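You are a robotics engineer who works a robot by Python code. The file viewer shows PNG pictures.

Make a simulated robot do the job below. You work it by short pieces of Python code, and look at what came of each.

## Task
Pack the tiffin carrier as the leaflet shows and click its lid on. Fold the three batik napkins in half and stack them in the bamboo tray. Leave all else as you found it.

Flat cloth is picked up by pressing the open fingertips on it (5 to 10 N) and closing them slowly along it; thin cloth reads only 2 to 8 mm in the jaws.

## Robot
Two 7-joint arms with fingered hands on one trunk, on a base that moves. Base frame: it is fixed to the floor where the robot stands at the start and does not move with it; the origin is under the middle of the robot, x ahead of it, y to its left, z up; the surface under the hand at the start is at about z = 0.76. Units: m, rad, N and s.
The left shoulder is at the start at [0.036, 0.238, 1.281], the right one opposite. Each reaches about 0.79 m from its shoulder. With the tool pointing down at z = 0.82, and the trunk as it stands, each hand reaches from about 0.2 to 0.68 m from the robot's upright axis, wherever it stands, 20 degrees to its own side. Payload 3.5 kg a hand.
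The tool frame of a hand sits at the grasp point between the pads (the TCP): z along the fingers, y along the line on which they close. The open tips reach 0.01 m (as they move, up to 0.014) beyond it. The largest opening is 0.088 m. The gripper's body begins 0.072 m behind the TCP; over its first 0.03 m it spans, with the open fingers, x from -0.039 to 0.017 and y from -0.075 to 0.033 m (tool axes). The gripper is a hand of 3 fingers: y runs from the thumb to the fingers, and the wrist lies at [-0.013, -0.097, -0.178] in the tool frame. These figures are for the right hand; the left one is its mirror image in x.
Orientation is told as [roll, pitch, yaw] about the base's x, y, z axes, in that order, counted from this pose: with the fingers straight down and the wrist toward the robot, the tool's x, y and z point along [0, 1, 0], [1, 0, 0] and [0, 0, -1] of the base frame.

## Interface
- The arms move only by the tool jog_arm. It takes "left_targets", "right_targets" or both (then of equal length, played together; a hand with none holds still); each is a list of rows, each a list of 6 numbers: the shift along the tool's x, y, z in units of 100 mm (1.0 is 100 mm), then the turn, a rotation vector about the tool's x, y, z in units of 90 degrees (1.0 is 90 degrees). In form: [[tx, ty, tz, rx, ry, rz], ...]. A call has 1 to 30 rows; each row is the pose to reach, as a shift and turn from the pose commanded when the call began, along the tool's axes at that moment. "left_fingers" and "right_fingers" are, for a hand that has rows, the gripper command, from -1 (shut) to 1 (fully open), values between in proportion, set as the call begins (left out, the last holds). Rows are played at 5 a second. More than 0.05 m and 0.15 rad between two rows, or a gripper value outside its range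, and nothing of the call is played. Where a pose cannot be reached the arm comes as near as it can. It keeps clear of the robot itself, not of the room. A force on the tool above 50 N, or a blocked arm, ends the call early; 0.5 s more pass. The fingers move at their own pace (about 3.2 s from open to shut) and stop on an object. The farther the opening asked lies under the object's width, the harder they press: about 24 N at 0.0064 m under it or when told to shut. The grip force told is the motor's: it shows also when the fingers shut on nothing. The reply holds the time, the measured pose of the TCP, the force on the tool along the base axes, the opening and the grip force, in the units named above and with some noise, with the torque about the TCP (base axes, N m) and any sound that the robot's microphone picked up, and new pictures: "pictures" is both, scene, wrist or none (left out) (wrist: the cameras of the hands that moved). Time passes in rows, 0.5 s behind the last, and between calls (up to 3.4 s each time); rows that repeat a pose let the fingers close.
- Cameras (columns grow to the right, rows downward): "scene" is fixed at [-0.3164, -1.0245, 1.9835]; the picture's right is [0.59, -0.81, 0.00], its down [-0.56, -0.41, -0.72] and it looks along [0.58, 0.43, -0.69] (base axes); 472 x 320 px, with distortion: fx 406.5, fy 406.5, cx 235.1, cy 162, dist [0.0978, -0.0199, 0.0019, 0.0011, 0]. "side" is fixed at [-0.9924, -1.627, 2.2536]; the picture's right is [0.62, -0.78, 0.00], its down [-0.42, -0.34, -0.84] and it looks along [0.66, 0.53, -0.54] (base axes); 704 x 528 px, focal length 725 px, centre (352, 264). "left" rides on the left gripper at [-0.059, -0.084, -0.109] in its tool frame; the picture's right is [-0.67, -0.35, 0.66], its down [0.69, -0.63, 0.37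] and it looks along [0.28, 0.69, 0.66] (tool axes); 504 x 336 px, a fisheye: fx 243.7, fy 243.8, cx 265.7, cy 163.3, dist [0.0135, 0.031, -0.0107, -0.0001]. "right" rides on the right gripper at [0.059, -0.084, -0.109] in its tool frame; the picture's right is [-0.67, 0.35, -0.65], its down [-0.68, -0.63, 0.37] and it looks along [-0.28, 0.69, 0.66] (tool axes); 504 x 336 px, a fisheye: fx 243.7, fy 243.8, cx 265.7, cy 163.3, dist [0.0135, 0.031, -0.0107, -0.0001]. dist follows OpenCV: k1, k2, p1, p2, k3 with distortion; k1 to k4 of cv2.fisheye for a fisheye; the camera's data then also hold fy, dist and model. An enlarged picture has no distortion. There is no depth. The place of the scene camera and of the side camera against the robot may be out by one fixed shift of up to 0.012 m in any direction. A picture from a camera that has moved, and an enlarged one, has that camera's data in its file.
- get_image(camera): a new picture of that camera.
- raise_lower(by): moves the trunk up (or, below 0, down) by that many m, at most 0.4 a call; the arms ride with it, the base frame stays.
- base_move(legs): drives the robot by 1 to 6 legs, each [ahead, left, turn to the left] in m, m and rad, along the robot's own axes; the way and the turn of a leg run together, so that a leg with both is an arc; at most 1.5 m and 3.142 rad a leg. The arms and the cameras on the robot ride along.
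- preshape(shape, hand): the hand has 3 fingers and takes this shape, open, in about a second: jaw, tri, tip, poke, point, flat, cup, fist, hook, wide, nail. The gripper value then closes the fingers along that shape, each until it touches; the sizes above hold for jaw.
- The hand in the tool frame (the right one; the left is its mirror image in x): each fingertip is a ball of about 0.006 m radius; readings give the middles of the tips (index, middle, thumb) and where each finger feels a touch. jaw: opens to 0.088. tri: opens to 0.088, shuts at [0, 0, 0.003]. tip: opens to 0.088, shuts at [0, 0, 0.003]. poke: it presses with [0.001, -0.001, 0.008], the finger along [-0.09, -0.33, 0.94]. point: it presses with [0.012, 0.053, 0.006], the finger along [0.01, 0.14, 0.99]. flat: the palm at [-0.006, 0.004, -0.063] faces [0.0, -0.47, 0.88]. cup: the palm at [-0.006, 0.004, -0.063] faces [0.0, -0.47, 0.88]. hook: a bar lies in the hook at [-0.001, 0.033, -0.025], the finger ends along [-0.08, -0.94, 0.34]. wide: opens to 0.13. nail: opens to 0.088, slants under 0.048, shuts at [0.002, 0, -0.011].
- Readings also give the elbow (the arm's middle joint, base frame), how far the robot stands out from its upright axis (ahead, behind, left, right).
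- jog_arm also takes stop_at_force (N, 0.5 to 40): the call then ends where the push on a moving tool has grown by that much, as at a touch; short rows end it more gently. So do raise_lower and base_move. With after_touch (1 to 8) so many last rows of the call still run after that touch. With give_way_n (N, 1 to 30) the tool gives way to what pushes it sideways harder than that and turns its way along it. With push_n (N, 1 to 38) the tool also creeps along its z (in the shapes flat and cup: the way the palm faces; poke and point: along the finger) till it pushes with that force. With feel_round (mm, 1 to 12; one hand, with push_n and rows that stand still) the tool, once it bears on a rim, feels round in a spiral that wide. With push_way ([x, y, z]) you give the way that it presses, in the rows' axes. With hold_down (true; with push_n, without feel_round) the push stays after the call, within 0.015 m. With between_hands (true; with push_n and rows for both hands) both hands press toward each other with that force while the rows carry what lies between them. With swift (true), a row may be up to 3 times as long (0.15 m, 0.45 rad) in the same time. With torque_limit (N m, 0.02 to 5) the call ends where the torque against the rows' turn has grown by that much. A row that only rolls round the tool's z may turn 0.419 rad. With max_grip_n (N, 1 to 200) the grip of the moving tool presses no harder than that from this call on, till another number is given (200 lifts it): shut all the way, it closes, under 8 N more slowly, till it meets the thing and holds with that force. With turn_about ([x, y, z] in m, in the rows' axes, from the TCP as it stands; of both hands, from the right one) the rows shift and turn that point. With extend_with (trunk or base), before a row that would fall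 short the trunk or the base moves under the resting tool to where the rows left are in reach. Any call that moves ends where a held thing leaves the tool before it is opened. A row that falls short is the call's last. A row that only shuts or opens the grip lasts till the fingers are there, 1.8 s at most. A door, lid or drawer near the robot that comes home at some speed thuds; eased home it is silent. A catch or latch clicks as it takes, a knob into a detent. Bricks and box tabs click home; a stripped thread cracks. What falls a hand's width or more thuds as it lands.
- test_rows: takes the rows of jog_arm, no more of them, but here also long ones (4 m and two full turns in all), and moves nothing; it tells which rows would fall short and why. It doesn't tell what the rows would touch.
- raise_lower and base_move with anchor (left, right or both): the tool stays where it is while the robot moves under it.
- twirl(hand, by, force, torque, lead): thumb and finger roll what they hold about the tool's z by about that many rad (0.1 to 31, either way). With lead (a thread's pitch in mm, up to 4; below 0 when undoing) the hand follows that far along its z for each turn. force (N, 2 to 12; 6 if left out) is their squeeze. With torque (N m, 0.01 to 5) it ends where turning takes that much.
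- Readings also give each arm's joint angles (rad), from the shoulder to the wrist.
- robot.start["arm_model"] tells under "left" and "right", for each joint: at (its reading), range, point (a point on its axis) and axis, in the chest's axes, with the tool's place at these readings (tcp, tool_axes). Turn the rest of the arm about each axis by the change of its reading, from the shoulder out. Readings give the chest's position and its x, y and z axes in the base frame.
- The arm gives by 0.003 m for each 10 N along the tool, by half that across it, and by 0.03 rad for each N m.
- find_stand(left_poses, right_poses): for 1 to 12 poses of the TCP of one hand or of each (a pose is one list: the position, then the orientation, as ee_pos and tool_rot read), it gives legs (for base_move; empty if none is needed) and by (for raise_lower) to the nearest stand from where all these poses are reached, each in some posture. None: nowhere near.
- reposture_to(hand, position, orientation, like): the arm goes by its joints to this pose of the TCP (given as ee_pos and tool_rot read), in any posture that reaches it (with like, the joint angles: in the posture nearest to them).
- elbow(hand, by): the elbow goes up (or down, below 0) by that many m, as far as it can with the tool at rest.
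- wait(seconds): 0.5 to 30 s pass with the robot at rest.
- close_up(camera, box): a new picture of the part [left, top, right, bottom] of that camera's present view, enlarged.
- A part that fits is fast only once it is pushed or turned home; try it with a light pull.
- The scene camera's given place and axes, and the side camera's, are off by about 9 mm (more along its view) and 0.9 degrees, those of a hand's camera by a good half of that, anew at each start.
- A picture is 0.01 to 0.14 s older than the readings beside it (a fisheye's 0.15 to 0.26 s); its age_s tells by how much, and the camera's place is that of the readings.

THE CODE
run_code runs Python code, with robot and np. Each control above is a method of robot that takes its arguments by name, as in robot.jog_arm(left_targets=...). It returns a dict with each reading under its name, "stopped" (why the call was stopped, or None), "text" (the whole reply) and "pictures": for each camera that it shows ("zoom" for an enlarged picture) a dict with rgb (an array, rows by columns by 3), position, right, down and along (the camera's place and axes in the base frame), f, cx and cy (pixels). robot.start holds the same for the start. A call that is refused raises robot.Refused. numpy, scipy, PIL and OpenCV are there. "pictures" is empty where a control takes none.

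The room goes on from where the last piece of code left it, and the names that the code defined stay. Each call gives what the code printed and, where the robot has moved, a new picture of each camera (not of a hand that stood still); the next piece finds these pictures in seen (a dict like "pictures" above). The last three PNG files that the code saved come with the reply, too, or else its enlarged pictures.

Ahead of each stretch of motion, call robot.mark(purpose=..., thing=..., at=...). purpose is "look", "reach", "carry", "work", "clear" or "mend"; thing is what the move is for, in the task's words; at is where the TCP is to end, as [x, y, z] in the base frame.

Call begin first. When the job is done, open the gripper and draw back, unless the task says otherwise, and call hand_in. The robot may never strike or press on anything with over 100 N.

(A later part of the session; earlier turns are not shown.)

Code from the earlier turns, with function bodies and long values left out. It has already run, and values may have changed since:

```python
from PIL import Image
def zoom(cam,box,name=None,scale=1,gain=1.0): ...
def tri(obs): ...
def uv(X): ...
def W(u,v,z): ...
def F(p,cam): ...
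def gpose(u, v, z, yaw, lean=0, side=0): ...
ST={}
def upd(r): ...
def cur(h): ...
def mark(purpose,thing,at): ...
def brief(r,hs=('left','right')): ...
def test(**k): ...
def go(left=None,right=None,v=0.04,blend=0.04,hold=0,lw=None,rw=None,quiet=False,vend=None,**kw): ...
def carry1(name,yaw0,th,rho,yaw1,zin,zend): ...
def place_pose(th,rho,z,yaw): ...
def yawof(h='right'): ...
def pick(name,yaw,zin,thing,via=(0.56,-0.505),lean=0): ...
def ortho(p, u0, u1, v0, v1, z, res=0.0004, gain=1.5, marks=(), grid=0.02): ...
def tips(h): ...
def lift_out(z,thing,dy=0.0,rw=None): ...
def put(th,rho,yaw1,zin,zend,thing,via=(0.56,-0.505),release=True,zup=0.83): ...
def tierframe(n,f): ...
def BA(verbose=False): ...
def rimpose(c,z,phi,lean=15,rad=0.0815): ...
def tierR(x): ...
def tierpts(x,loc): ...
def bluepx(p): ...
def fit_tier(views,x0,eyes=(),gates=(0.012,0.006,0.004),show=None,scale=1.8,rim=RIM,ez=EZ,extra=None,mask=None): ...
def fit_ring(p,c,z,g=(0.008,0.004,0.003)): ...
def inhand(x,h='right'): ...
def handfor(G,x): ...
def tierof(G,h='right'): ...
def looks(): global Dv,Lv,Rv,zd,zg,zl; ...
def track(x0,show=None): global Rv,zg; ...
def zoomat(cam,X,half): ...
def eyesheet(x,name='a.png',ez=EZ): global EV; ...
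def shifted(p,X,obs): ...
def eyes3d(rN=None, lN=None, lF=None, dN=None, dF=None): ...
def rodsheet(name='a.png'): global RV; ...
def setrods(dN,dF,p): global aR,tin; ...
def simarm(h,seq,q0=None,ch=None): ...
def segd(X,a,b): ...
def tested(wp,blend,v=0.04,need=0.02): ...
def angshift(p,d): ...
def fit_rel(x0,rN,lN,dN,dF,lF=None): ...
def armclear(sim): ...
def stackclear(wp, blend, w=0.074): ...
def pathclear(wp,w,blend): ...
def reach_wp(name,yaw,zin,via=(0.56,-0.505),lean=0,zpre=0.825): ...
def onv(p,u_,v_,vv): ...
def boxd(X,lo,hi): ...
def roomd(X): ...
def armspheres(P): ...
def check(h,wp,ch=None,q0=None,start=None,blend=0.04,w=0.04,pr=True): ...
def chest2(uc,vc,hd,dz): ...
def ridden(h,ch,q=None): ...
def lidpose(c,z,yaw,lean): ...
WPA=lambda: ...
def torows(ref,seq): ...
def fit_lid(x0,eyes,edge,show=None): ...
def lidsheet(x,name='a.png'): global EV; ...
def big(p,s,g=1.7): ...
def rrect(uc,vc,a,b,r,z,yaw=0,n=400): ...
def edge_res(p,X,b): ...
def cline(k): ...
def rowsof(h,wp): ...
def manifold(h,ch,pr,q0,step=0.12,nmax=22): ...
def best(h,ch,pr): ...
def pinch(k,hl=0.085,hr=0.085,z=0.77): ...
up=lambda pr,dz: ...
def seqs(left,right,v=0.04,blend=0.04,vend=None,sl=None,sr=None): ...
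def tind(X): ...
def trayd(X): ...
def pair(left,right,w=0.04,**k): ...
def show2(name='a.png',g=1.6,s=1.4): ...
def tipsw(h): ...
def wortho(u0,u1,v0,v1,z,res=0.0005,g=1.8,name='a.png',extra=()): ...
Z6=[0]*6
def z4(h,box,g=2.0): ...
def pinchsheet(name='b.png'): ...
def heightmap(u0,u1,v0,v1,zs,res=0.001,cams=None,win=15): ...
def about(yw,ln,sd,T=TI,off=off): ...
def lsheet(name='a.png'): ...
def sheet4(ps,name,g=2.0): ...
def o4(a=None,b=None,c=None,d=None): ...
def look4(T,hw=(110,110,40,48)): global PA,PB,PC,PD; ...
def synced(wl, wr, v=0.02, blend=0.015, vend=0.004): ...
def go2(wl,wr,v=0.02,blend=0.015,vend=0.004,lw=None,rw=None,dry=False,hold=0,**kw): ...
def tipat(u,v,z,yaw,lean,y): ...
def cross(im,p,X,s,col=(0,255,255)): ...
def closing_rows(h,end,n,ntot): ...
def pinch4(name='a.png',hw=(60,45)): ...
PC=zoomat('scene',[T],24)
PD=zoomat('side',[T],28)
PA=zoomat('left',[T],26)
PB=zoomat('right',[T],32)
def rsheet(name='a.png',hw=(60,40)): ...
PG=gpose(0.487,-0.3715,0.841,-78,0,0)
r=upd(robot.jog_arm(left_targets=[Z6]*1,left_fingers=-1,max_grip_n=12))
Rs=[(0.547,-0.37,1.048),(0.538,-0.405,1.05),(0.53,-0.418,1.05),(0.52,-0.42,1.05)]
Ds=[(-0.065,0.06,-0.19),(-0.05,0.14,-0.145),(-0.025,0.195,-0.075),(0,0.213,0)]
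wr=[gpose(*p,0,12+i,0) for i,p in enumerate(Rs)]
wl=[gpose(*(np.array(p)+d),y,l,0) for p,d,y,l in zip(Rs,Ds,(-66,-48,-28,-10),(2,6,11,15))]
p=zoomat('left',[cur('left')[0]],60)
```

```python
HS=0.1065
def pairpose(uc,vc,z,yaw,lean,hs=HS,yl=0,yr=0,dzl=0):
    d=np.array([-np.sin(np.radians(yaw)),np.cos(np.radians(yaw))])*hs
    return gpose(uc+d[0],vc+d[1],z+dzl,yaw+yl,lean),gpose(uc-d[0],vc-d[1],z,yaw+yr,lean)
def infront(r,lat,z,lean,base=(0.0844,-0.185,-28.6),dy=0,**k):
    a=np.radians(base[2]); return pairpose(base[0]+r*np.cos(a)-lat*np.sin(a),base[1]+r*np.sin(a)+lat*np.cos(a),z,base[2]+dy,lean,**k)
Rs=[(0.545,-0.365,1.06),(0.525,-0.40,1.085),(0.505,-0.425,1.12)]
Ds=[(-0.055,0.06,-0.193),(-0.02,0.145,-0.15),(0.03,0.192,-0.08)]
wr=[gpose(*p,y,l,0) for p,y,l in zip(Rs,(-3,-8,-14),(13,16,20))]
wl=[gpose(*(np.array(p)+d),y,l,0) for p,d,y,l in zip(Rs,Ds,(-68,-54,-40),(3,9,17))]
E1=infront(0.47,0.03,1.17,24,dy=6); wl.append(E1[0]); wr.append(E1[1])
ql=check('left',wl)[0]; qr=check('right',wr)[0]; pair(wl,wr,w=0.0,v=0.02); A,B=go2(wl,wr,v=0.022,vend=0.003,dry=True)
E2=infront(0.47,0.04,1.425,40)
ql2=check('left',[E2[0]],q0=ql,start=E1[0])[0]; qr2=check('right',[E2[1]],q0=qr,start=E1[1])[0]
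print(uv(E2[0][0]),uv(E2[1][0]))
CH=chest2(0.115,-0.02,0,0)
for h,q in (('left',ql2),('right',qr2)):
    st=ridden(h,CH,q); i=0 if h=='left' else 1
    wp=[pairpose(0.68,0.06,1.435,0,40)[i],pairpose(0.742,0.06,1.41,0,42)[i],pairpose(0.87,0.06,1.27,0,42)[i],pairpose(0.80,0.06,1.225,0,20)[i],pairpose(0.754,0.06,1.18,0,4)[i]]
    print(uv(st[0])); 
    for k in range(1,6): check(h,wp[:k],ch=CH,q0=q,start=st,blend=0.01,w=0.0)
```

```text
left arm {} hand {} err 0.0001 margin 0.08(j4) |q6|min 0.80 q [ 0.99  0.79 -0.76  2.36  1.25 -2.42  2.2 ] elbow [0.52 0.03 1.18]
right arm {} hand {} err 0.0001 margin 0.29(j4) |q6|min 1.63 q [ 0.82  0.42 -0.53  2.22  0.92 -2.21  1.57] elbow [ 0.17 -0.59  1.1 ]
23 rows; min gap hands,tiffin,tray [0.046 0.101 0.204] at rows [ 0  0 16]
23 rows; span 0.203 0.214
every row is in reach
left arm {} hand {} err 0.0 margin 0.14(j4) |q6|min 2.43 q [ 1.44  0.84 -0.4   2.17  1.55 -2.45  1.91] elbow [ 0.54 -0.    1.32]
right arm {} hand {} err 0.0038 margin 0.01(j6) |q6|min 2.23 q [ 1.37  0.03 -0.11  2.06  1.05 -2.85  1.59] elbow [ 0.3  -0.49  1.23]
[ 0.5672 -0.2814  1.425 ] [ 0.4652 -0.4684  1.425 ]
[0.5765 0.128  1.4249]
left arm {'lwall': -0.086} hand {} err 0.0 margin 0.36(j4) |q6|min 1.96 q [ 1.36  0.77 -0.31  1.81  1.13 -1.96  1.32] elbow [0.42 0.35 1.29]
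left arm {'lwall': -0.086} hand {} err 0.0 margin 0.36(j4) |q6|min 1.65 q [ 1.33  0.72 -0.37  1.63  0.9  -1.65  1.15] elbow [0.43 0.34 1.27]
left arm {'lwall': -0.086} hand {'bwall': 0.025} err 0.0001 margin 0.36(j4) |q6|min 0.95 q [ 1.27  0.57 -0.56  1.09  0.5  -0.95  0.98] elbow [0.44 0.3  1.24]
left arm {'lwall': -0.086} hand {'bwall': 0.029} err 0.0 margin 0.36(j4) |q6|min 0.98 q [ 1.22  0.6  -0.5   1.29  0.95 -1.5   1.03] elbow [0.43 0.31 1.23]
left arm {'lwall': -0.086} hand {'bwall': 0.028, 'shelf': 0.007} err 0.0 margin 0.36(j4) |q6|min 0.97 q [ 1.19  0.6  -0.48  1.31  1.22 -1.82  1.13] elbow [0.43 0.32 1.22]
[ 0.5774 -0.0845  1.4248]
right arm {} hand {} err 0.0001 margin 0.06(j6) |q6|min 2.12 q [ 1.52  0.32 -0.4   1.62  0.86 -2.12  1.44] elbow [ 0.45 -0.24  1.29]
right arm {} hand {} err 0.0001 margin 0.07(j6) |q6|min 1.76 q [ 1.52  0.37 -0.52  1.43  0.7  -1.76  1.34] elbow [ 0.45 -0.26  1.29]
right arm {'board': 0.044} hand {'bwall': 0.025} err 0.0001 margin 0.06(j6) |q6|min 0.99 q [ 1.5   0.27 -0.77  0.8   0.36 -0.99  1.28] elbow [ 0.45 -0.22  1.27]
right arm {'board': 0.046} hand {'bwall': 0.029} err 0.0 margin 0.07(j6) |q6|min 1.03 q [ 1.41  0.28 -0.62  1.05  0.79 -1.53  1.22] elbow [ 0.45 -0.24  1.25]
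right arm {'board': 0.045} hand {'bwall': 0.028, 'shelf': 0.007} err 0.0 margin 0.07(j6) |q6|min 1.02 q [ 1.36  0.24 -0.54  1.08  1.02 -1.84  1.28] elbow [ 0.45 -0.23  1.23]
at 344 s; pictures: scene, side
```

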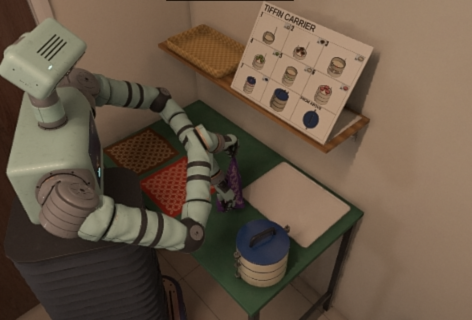

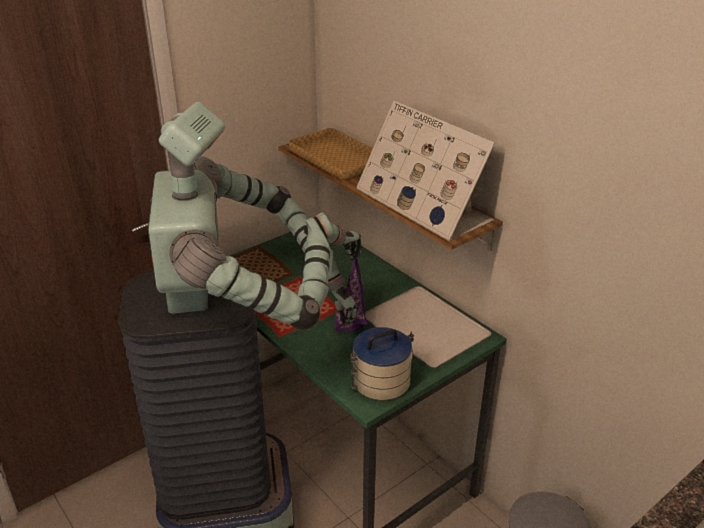

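```python
import inspect
print(len(wl),len(wr))
for a,b in zip(wl,wr): print(np.round(a[0],3),np.round(b[0],3), round(np.linalg.norm(a[0]-b[0]),3))
print({k:v for k,v in ST.items() if k not in('text','pictures')})
```

```text
4 4
[ 0.416 -0.4    0.867] [ 0.457 -0.47   1.06 ] 0.209
[ 0.441 -0.354  0.935] [ 0.43  -0.5    1.085] 0.21
[ 0.475 -0.339  1.04 ] [ 0.406 -0.521  1.12 ] 0.21
[ 0.481 -0.394  1.17 ] [ 0.36  -0.569  1.17 ] 0.213
{'stopped': None, 'time': 343.8, 'left_ee_pos': [0.3988, -0.4648, 0.8412], 'left_tool_rot': [-0.003, 0.0, -1.567], 'left_contact_force': [-4.1, -2.1, 0.5], 'left_wrist_torque': [-0.05, -0.04, 0.07], 'left_opening': 0.0, 'left_grasp_force': 11.7, 'left_shape': 'jaw', 'left_fingertips': [[-0.0026, 0.0029, 0.0036], [0.0091, -0.0011, 0.0032], [0.0, -0.0051, 0.0048]], 'left_joint angles': [0.904, 0.614, -1.374, 1.595, 0.873, -0.782, 0.771], 'left_elbow': [0.48, -0.107, 1.123], 'right_ee_pos': [0.4668, -0.4429, 1.0458], 'right_tool_rot': [0.002, -0.216, -0.213], 'right_contact_force': [0.3, -1.1, -0.9], 'right_wrist_torque': [0.22, 0.14, 0.05], 'right_opening': 0.0, 'right_grasp_force': 11.6, 'right_shape': 'jaw', 'right_fingertips': [[0.0038, 0.0, 0.0036], [-0.0083, -0.0005, 0.005], [0.0008, -0.0062, 0.0037]], 'right_joint angles': [0.923, 0.211, -0.866, 1.745, 0.78, -1.634, 1.262], 'right_elbow': [0.101, -0.566, 1.102], 'trunk travel left (down, up)': [-0.349, 0.105], 'robot x, y, heading': [0.044, -0.1989, -0.707], 'stands out': [0.51, 0.26, 0.42, 0.31], 'chest position': [0.0342, -0.1894, 1.2745], 'chest axes': [[0.7561, -0.6536, -0.0337], [0.654, 0.7565, -0.0005], [0.0258, -0.0217, 0.9994]], 'arm_model': {'left': {'at': [0.94806, -0.07191, -0.29793, 1.42209, 0.65764, -2.08933, 1.27409], 'range': [[-1.15192, 2.96706], [-0.40143, 2.56563], [-2.56563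, 2.56563], [0.03491, 2.51327], [-2.86234, 2.86234], [-2.86234, 2.86234], [-3.00197, 3.00197]], 'point': [[0.0378, 0.1754, 0.0008], [0.054, 0.2404, 0.0086], [0.1225, 0.2234, -0.0478], [0.2958, 0.1691, -0.1587], [0.3682, 0.1175, -0.1228], [0.4803, 0.0144, -0.0019], [0.5148, 0.0144, -0.0447]], 'axis': [[0.0004, -0.9559, -0.2937], [0.582, -0.2386, 0.7774], [-0.7578, 0.1878, 0.6249], [-0.4529, -0.8408, -0.2965], [-0.5768, 0.53, -0.6216], [-0.9587, -0.2527, -0.1304], [-0.6277, 0.0007, 0.7784]], 'slides': [False, False, False, False, False, False, False], 'tcp': [0.583, 0.0016, -0.1765], 'tool_axes': [[0.0005, 1.0, -0.0004], [0.9995, -0.0005, 0.0329], [0.0329, -0.0005, -0.9995]]}, 'right': {'at': [-0.63338, 1.76994, -0.0007, 2.1567, 0.75224, -0.51854, 1.27601], 'range': [[-1.15192, 2.96706], [-0.40143, 2.56563], [-2.56563, 2.56563], [0.03491, 2.51327], [-2.86234, 2.86234], [-2.86234, 2.86234], [-3.00197, 3.00197]], 'point': [[0.0378, -0.1706, 0.0015], [0.026, -0.2369, 0.0053], [0.0206, -0.3248, 0.025], [0.0313, -0.5353, 0.0547], [0.1072, -0.5257, -0.0031], [0.2443, -0.4495, -0.118], [0.2788, -0.4496, -0.1608]], 'axis': [[-0.0006, -0.9548, 0.2973], [-0.807, 0.176, 0.5638], [-0.06, -0.974, 0.2183], [0.5881, 0.1422, 0.7962], [0.7052, 0.3919, -0.5909], [0.9589, -0.2518, 0.1308], [0.6272, -0.0027, -0.7789]], 'slides': [False, False, False, False, False, False, False], 'tcp': [0.3468, -0.4374, -0.2926], 'tool_axes': [[0.0006, 1.0, -0.003], [0.9995, -0.0005, 0.0321], [0.0321, -0.003, -0.9995]]}}, "left joints allow a turn about the tool's z of": [0.349, -1.745], "right joints allow a turn about the tool's z of": [0.873, -2.618], 'left_mean force': [0.24, 0.83, 0.52], 'right_mean force': [0.15, -0.57, -0.76], 'right_touch': [None, [-0.0069, -0.0009, 0.0106], None], 'right hand out of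 reach, approached as far as the arm can': 'row 4 (row 4: joint 4 at its end (1 is at the shoulder); short by 0.006 m and 0.0 rad)', 'stopped in row 14 (right hand)': "the force on the tool changed by as much as was asked; the commanded pose now lies on the row's line, as far along as the tool got", 'the right forearm leant on something, up to 14 N': '', 'stopped in row 6 (right hand)': "the force on the tool changed by as much as was asked; the commanded pose now lies on the row's line, as far along as the tool got", 'left_touch': [None, None, [-0.0031, -0.0414, 0.009]], 'stopped in row 5 (left hand)': 'the held thing left the tool; the commanded pose is now the measured one', 'heard': 'snap', 'stopped in row 4 (left hand)': "the force on the tool changed by as much as was asked; the commanded pose now lies on the row's line, as far along as the tool got", 'stopped in row 1 (right hand)': 'the held thing left the tool; the commanded pose is now the measured one', 'stopped in row 1 (left hand)': 'the held thing left the tool; the commanded pose is now the measured one', 'stopped in row 3 (left hand)': 'the held thing left the tool; the commanded pose is now the measured one'}
at 344 s; pictures: none, as the robot has not moved
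```

```python
p=zoom('side',[250,120,560,353],'a.png',1,1.2)
p=zoom('scene',[100,0,400,203],'b.png',1,1.2)
```

```text
(h, wp, ch=None, q0=None, start=None, blend=0.04, w=0.04, pr=True)
at 344 s; pictures: a.png, b.png
```

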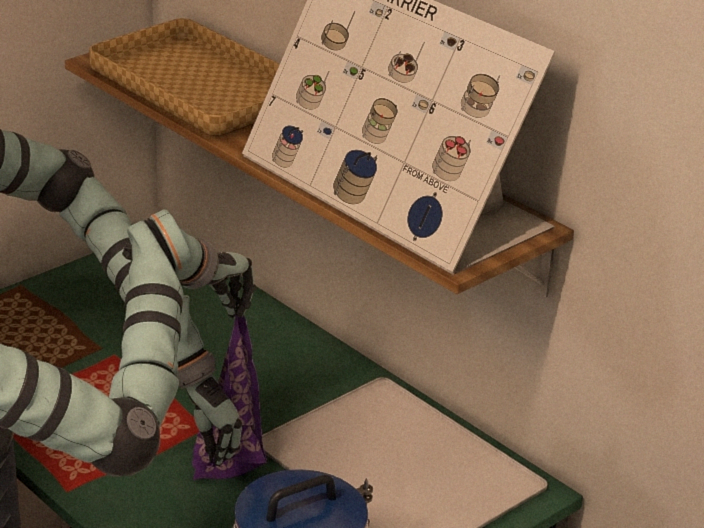

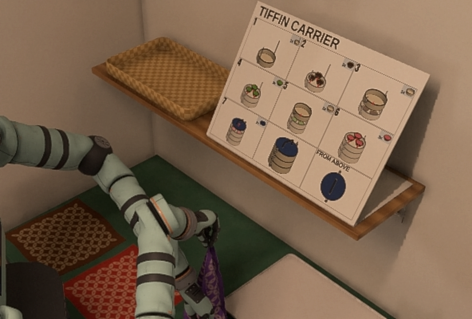

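```python
mark('carry','purple batik napkin',wl[-1][0])
r=go2(wl,wr,v=0.022,vend=0.003)
p=zoom('side',[250,120,560,353],'a.png',1,1.2)
p=zoom('scene',[100,90,400,293],'b.png',1,1.2)
```

```text
t 350.0 stopped: None
  left [ 0.5517 -0.2863  1.1701] yaw,lean,side [-23.   24.1   0.2] F [0.9 1.  0.4] T [-0.17  0.07 -0.22] open 0.0 grip 11.8 elbow [0.52 0.03 1.18] q [ 0.99  0.8  -0.76  2.37  1.25 -2.42  2.2 ]
  right [ 0.4707 -0.4818  1.17  ] yaw,lean,side [-22.3  23.8  -0.1] F [ 2.1  1.3 -0.9] T [-0.08  0.3  -0.28] open 0.0 grip 2.6 elbow [ 0.17 -0.59  1.1 ] q [ 0.83  0.4  -0.52  2.22  0.93 -2.23  1.57]
  > left joints allow a turn about the tool's z of: [5.76, -0.175]
  > right joints allow a turn about the tool's z of: [0.873, -5.585]
at 351 s; pictures: scene, right, left, side, a.png, b.png
```

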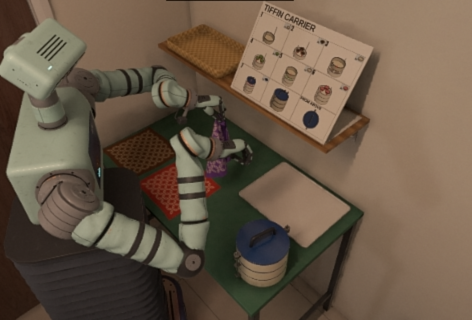

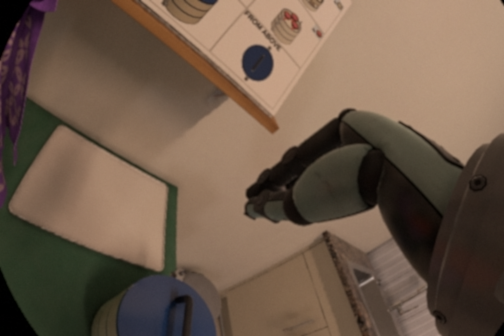

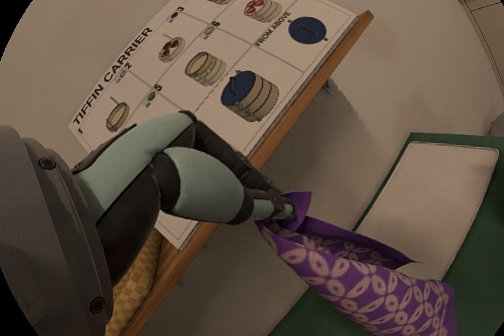

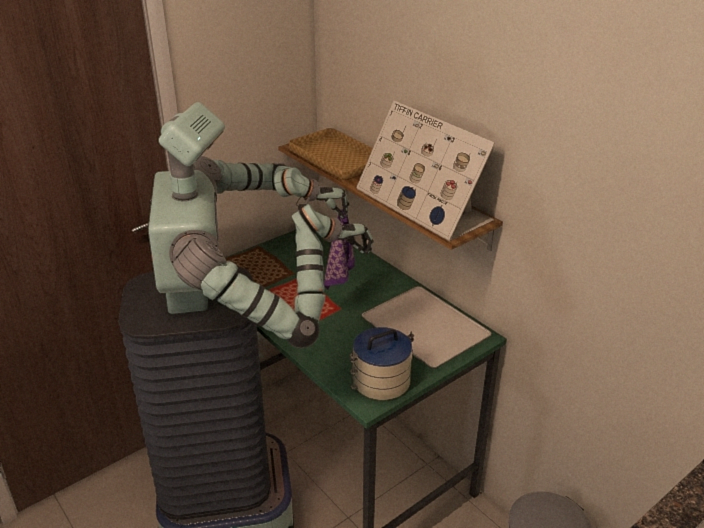

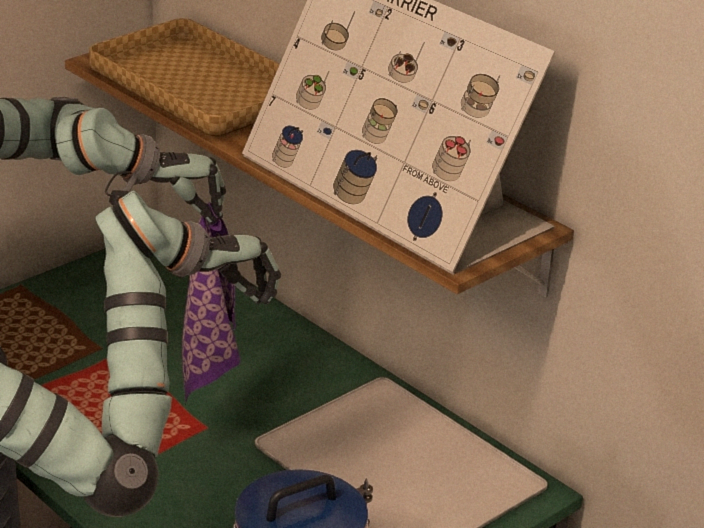

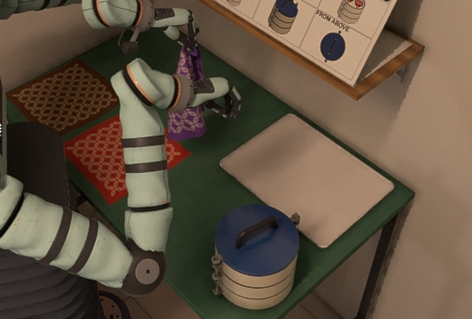

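```python
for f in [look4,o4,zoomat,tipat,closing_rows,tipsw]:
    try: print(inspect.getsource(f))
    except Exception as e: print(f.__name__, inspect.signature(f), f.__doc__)
look4(np.array([0.552,-0.29,1.02]),0.2)
```

```text
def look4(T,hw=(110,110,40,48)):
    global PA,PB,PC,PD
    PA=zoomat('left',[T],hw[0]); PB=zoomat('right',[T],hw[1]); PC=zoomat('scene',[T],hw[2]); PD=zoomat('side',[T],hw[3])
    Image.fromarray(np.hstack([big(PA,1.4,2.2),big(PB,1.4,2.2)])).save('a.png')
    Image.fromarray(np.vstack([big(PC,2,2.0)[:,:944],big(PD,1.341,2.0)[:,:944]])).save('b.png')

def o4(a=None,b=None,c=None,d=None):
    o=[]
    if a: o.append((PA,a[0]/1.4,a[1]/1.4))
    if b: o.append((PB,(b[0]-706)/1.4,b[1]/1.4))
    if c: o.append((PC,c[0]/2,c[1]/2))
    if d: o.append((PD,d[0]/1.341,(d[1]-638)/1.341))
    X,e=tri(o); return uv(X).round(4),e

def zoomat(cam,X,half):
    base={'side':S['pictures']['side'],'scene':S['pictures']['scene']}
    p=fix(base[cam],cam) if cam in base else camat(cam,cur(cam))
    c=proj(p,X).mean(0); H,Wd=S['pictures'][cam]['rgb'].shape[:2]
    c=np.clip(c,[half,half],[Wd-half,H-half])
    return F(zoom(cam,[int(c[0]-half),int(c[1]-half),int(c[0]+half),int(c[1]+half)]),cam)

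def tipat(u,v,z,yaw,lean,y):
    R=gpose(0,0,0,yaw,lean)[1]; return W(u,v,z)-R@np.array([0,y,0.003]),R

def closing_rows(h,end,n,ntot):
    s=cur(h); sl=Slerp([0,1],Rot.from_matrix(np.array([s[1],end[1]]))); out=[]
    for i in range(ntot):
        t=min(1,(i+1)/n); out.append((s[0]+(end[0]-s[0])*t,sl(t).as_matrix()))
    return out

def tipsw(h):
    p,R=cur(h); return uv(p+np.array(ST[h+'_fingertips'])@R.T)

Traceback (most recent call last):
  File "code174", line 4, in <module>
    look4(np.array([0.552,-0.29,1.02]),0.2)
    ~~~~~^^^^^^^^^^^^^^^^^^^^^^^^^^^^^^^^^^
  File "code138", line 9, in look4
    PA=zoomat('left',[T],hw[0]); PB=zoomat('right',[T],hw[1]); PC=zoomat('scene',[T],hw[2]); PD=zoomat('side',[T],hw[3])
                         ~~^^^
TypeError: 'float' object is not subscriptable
at 351 s; pictures: none, as the robot has not moved
```

```python
look4(W(0.552,-0.29,1.0),(150,150,50,66))
```

```text
at 355 s; pictures: a.png, b.png
```

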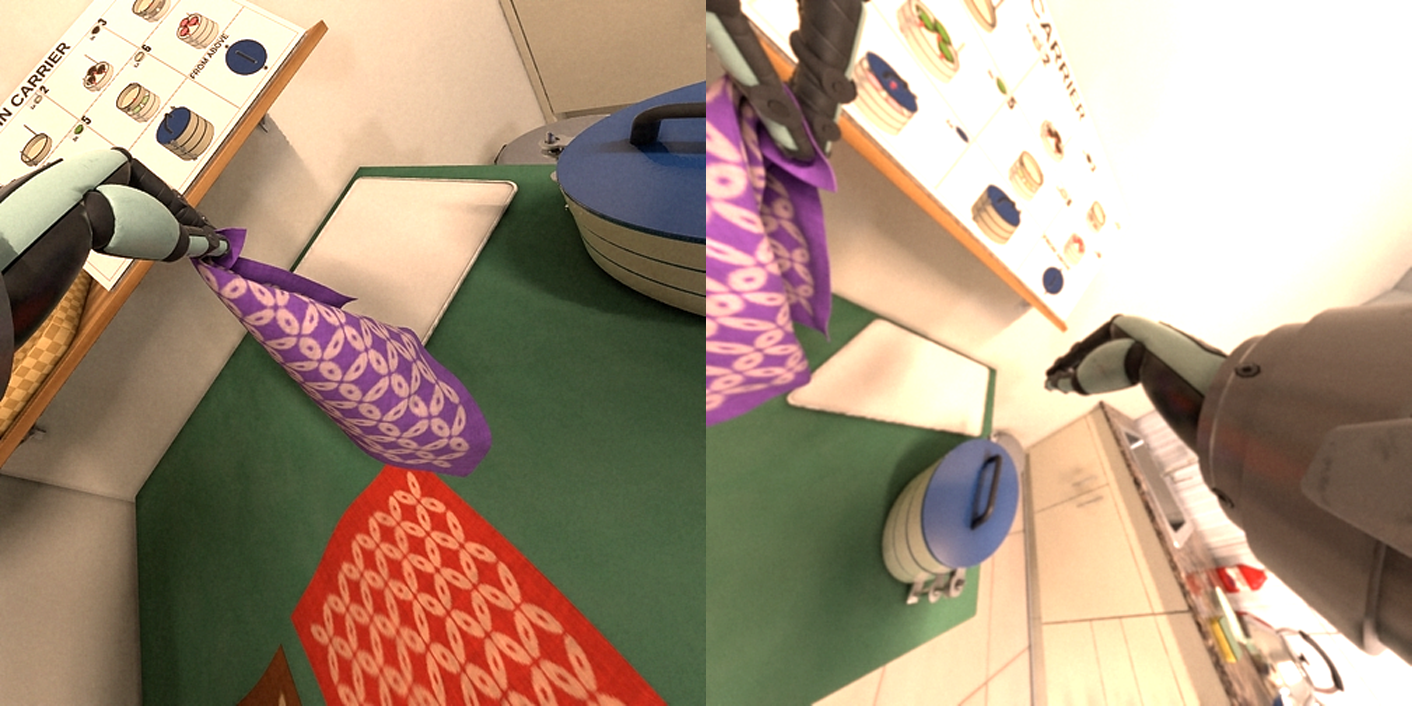

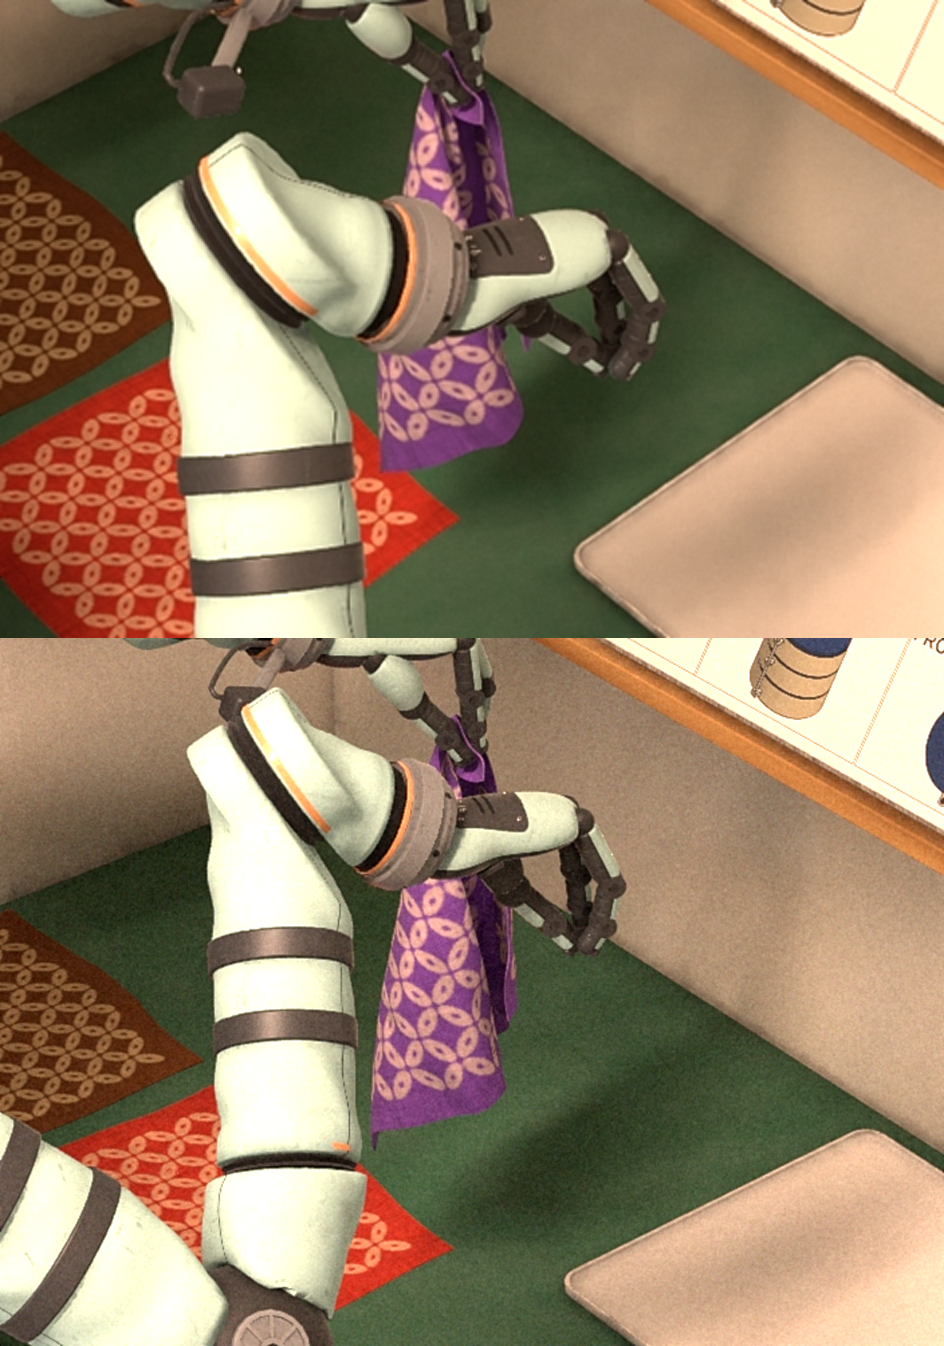

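```python
print('A',o4((355,298),(828,337),(527,347),(510,1030)))
print('A',o4((355,298),(828,337)))
print('tip',o4((246,229),(835,190),(481,122),(484,780)))
print('bottom',o4(None,None,(383,470),(375,1148)))
print('bottom',o4((470,475),None,(383,470),(375,1148)))
print('fold',o4((410,330),(808,380),(520,425),(505,1100)))
a=zoom('left',[230,160,490,336]); b=zoom('right',[0,0,150,260])
Image.fromarray(big(a,2,2.2)).save('a.png'); Image.fromarray(big(b,2,1.6)).save('b.png')
p=zoom('side',[310,185,390,295]); Image.fromarray(big(p,1.5,2.0)).save('c.png')
```

```text
A (array([ 0.5625, -0.3226,  0.9997]), [0.0073, 0.0073, 0.0027, 0.0122])
A (array([ 0.567 , -0.3235,  1.0058]), [0.0001, 0.0001])
tip (array([ 0.5456, -0.3074,  1.1567]), [0.001, 0.0017, 0.0007, 0.001])
bottom (array([ 0.4984, -0.2626,  0.8994]), [0.0011, 0.0011])
bottom (array([ 0.4979, -0.2626,  0.8995]), [0.0009, 0.0016, 0.0007])
fold (array([ 0.5463, -0.3294,  0.952 ]), [0.0009, 0.0015, 0.0012, 0.0032])
at 360 s; pictures: a.png, b.png, c.png
```

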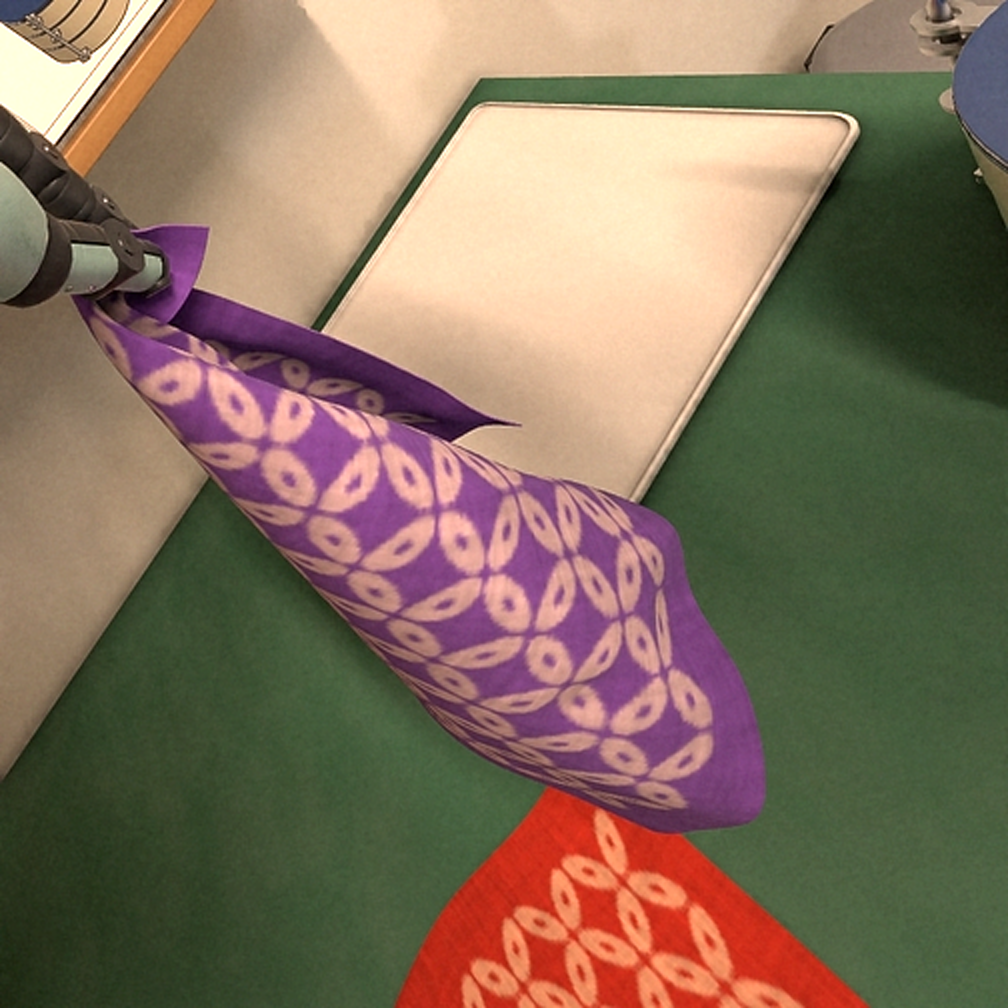

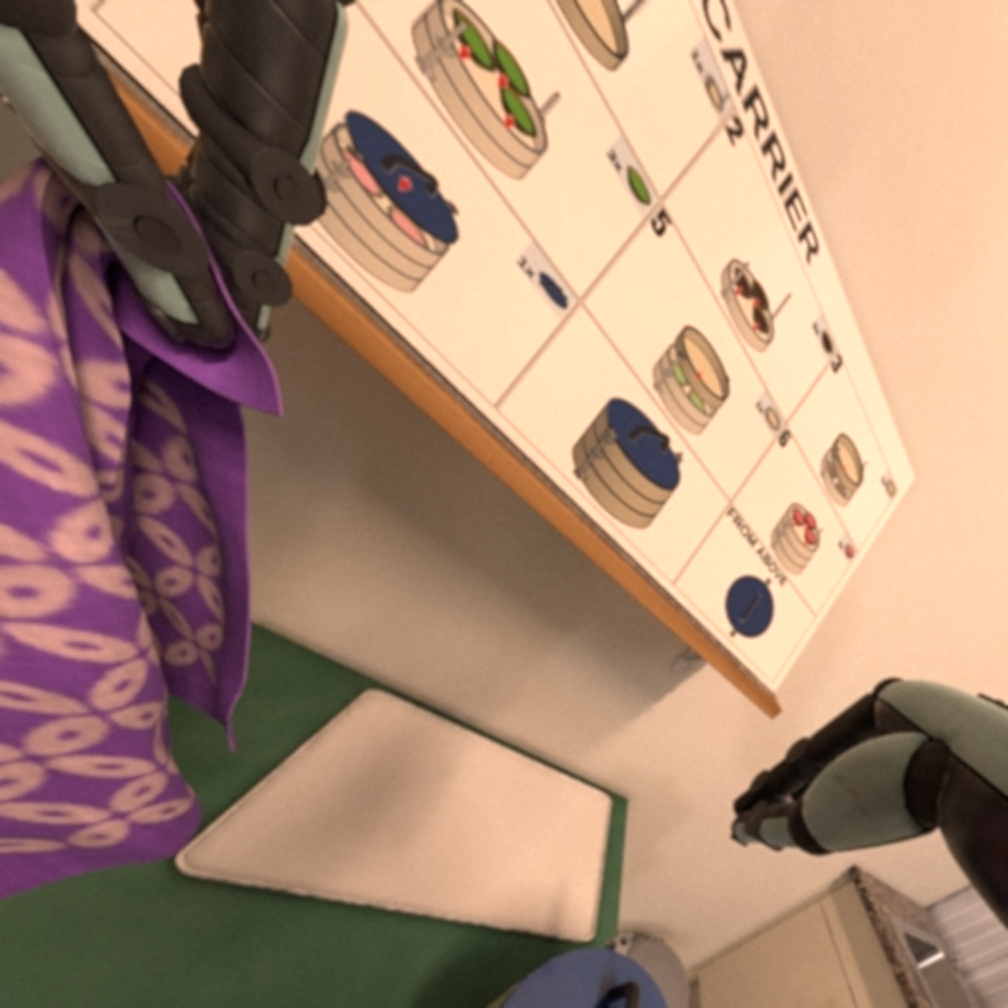

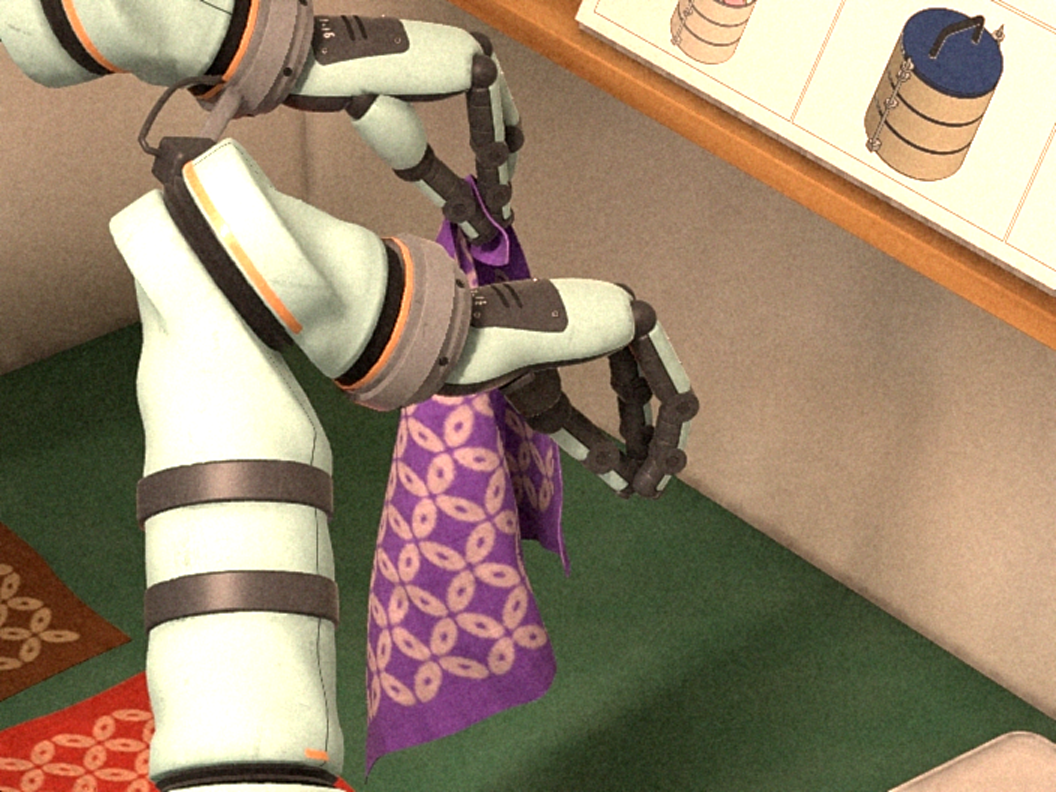

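```python
LA=F(a,'left'); RB=F(b,'right'); SC=F(p,'side')
def t3(l=None,r=None,s=None):
    o=[]
    if l: o.append((LA,l[0]/2,l[1]/2))
    if r: o.append((RB,r[0]/2,r[1]/2))
    if s: o.append((SC,s[0]/1.5,s[1]/1.5))
    X,e=tri(o); return uv(X).round(4),e
print('tip',t3((520,425),(233,750),(568,575)))
print('kink',t3((485,428),(222,722),(560,555)))
def curve(P1,s1,pts,P2,s2,poly):
    poly=np.array(poly,float); dense=np.vstack([np.linspace(poly[i],poly[i+1],40) for i in range(len(poly)-1)])
    for q in pts:
        res=[tri([(P1,q[0]/s1,q[1]/s1),(P2,d[0]/s2,d[1]/s2)]) for d in dense]
        k=int(np.argmin([r[1][0]+r[1][1] for r in res])); print(q,dense[k].round(),uv(res[k][0]).round(4),res[k][1])
print('free edge')
curve(RB,2,[(243,410),(246,500),(249,600),(243,680)],LA,2,[(190,290),(260,308),(340,338),(420,378),(490,418),(520,425)])
print('bottom edge')
curve(SC,1.5,[(550,549),(535,541),(524,538)],RB,2,[(233,750),(222,722),(200,708),(170,690),(140,675)])
curve(LA,2,[(470,434),(455,440)],RB,2,[(233,750),(222,722),(200,708),(170,690),(140,675)])
print('front fold')
curve(RB,2,[(110,450),(130,580),(165,700),(200,810)],LA,2,[(130,335),(250,375),(380,418),(500,470),(600,490),(670,520),(690,580)])
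print('petal',t3(None,(183,653),(545,495)))
```

```text
tip (array([ 0.5577, -0.3237,  0.9983]), [0.0052, 0.003, 0.0074])
kink (array([ 0.5628, -0.3151,  1.0044]), [0.0049, 0.0024, 0.0048])
free edge
(243, 410) [190. 290.] [ 0.564  -0.2921  1.1401] [0.0029, 0.0029]
(246, 500) [249. 305.] [ 0.5659 -0.2985  1.1144] [0.0001, 0.0001]
(249, 600) [344. 340.] [ 0.5613 -0.3083  1.0789] [0.0001, 0.0001]
(243, 680) [427. 382.] [ 0.5591 -0.315   1.0395] [0.0001, 0.0001]
bottom edge
(550, 549) [174. 692.] [ 0.5838 -0.2888  0.988 ] [0.0, 0.0]
(535, 541) [208. 713.] [ 0.5581 -0.3103  1.0136] [0.0, 0.0]
(524, 538) [224. 727.] [ 0.5438 -0.3207  1.0263] [0.0, 0.0]
(470, 434) [228. 736.] [ 0.5735 -0.3122  0.9832] [0.0, 0.0]
(455, 440) [226. 733.] [ 0.5844 -0.3075  0.9715] [0.0, 0.0]
front fold
(110, 450) [244. 373.] [ 0.5504 -0.2813  1.1149] [0.0001, 0.0001]
(130, 580) [353. 409.] [ 0.5451 -0.2918  1.0782] [0.0001, 0.0001]
(165, 700) [454. 450.] [ 0.5524 -0.3014  1.0196] [0.0, 0.0]
(200, 810) [574. 485.] [ 0.554  -0.3202  0.9475] [0.0, 0.0]
petal (array([ 0.5809, -0.2891,  1.0178]), [0.0001, 0.0001])
at 360 s; pictures: none, as the robot has not moved
```

```python
look4(W(0.563,-0.315,1.02),(45,45,20,26))
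for P_,n in ((PA,'L'),(PB,'R'),(PC,'scene'),(PD,'side')): print(n,uv(np.array(P_['position'])).round(3))
```

```text
L [ 0.417 -0.292  1.235]
R [ 0.379 -0.38   1.234]
scene [-0.108 -1.089  1.985]
side [-0.63  -1.795  2.246]
at 364 s; pictures: a.png, b.png
```

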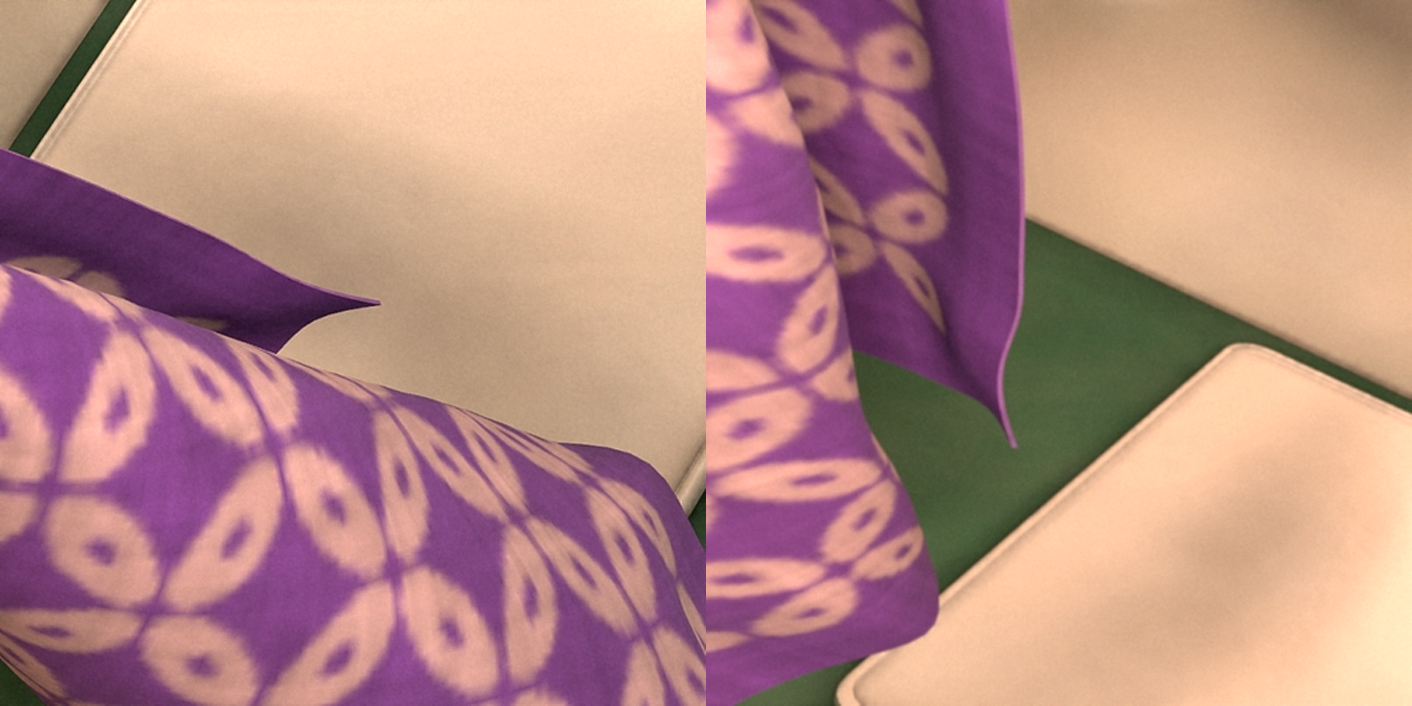

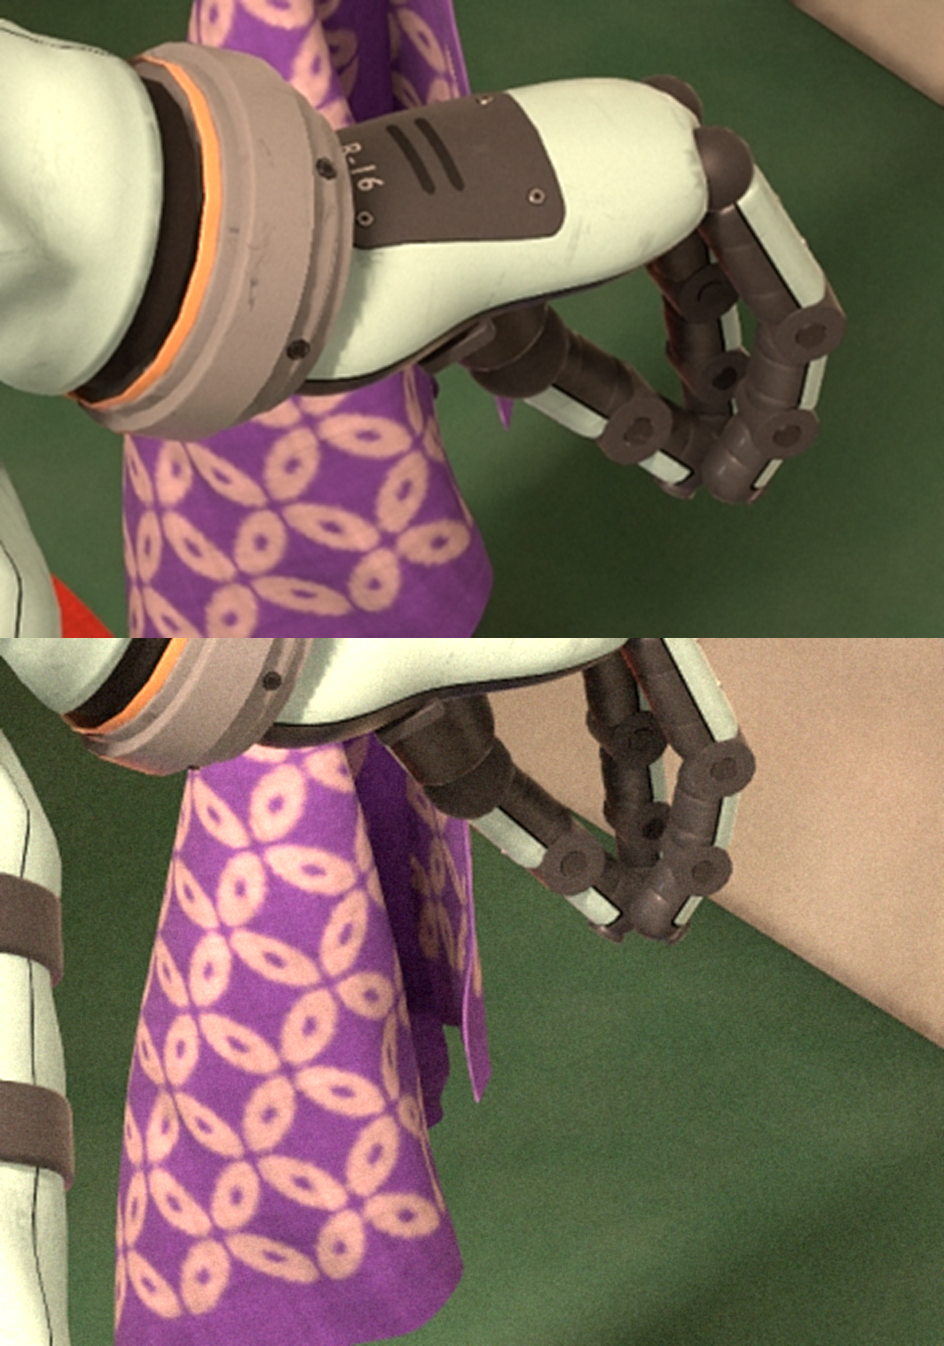

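```python
print(o4((381,302),(1015,447),(506,430),(478,1102)))
ims=[]
for i in range(6):
    q=zoomat('right',[W(0.563,-0.315,1.02)],45); ims.append(big(q,0.7,2.2))
ims2=[]
for i in range(6):
    q=zoomat('side',[W(0.563,-0.315,1.02)],20); ims2.append(big(q,0.5,2.0)[:,:ims[0].shape[1]])
print(ims[0].shape,ims2[0].shape)
Image.fromarray(np.vstack([np.hstack(ims[:3]),np.hstack(ims[3:])])).save('a.png')
Image.fromarray(np.vstack([np.hstack(ims2[:3]),np.hstack(ims2[3:])])).save('b.png')
```

```text
(array([ 0.5596, -0.3256,  1.0016]), [0.0023, 0.0031, 0.0015, 0.0039])
(353, 353, 3) (264, 352, 3)
at 370 s; pictures: a.png, b.png
```

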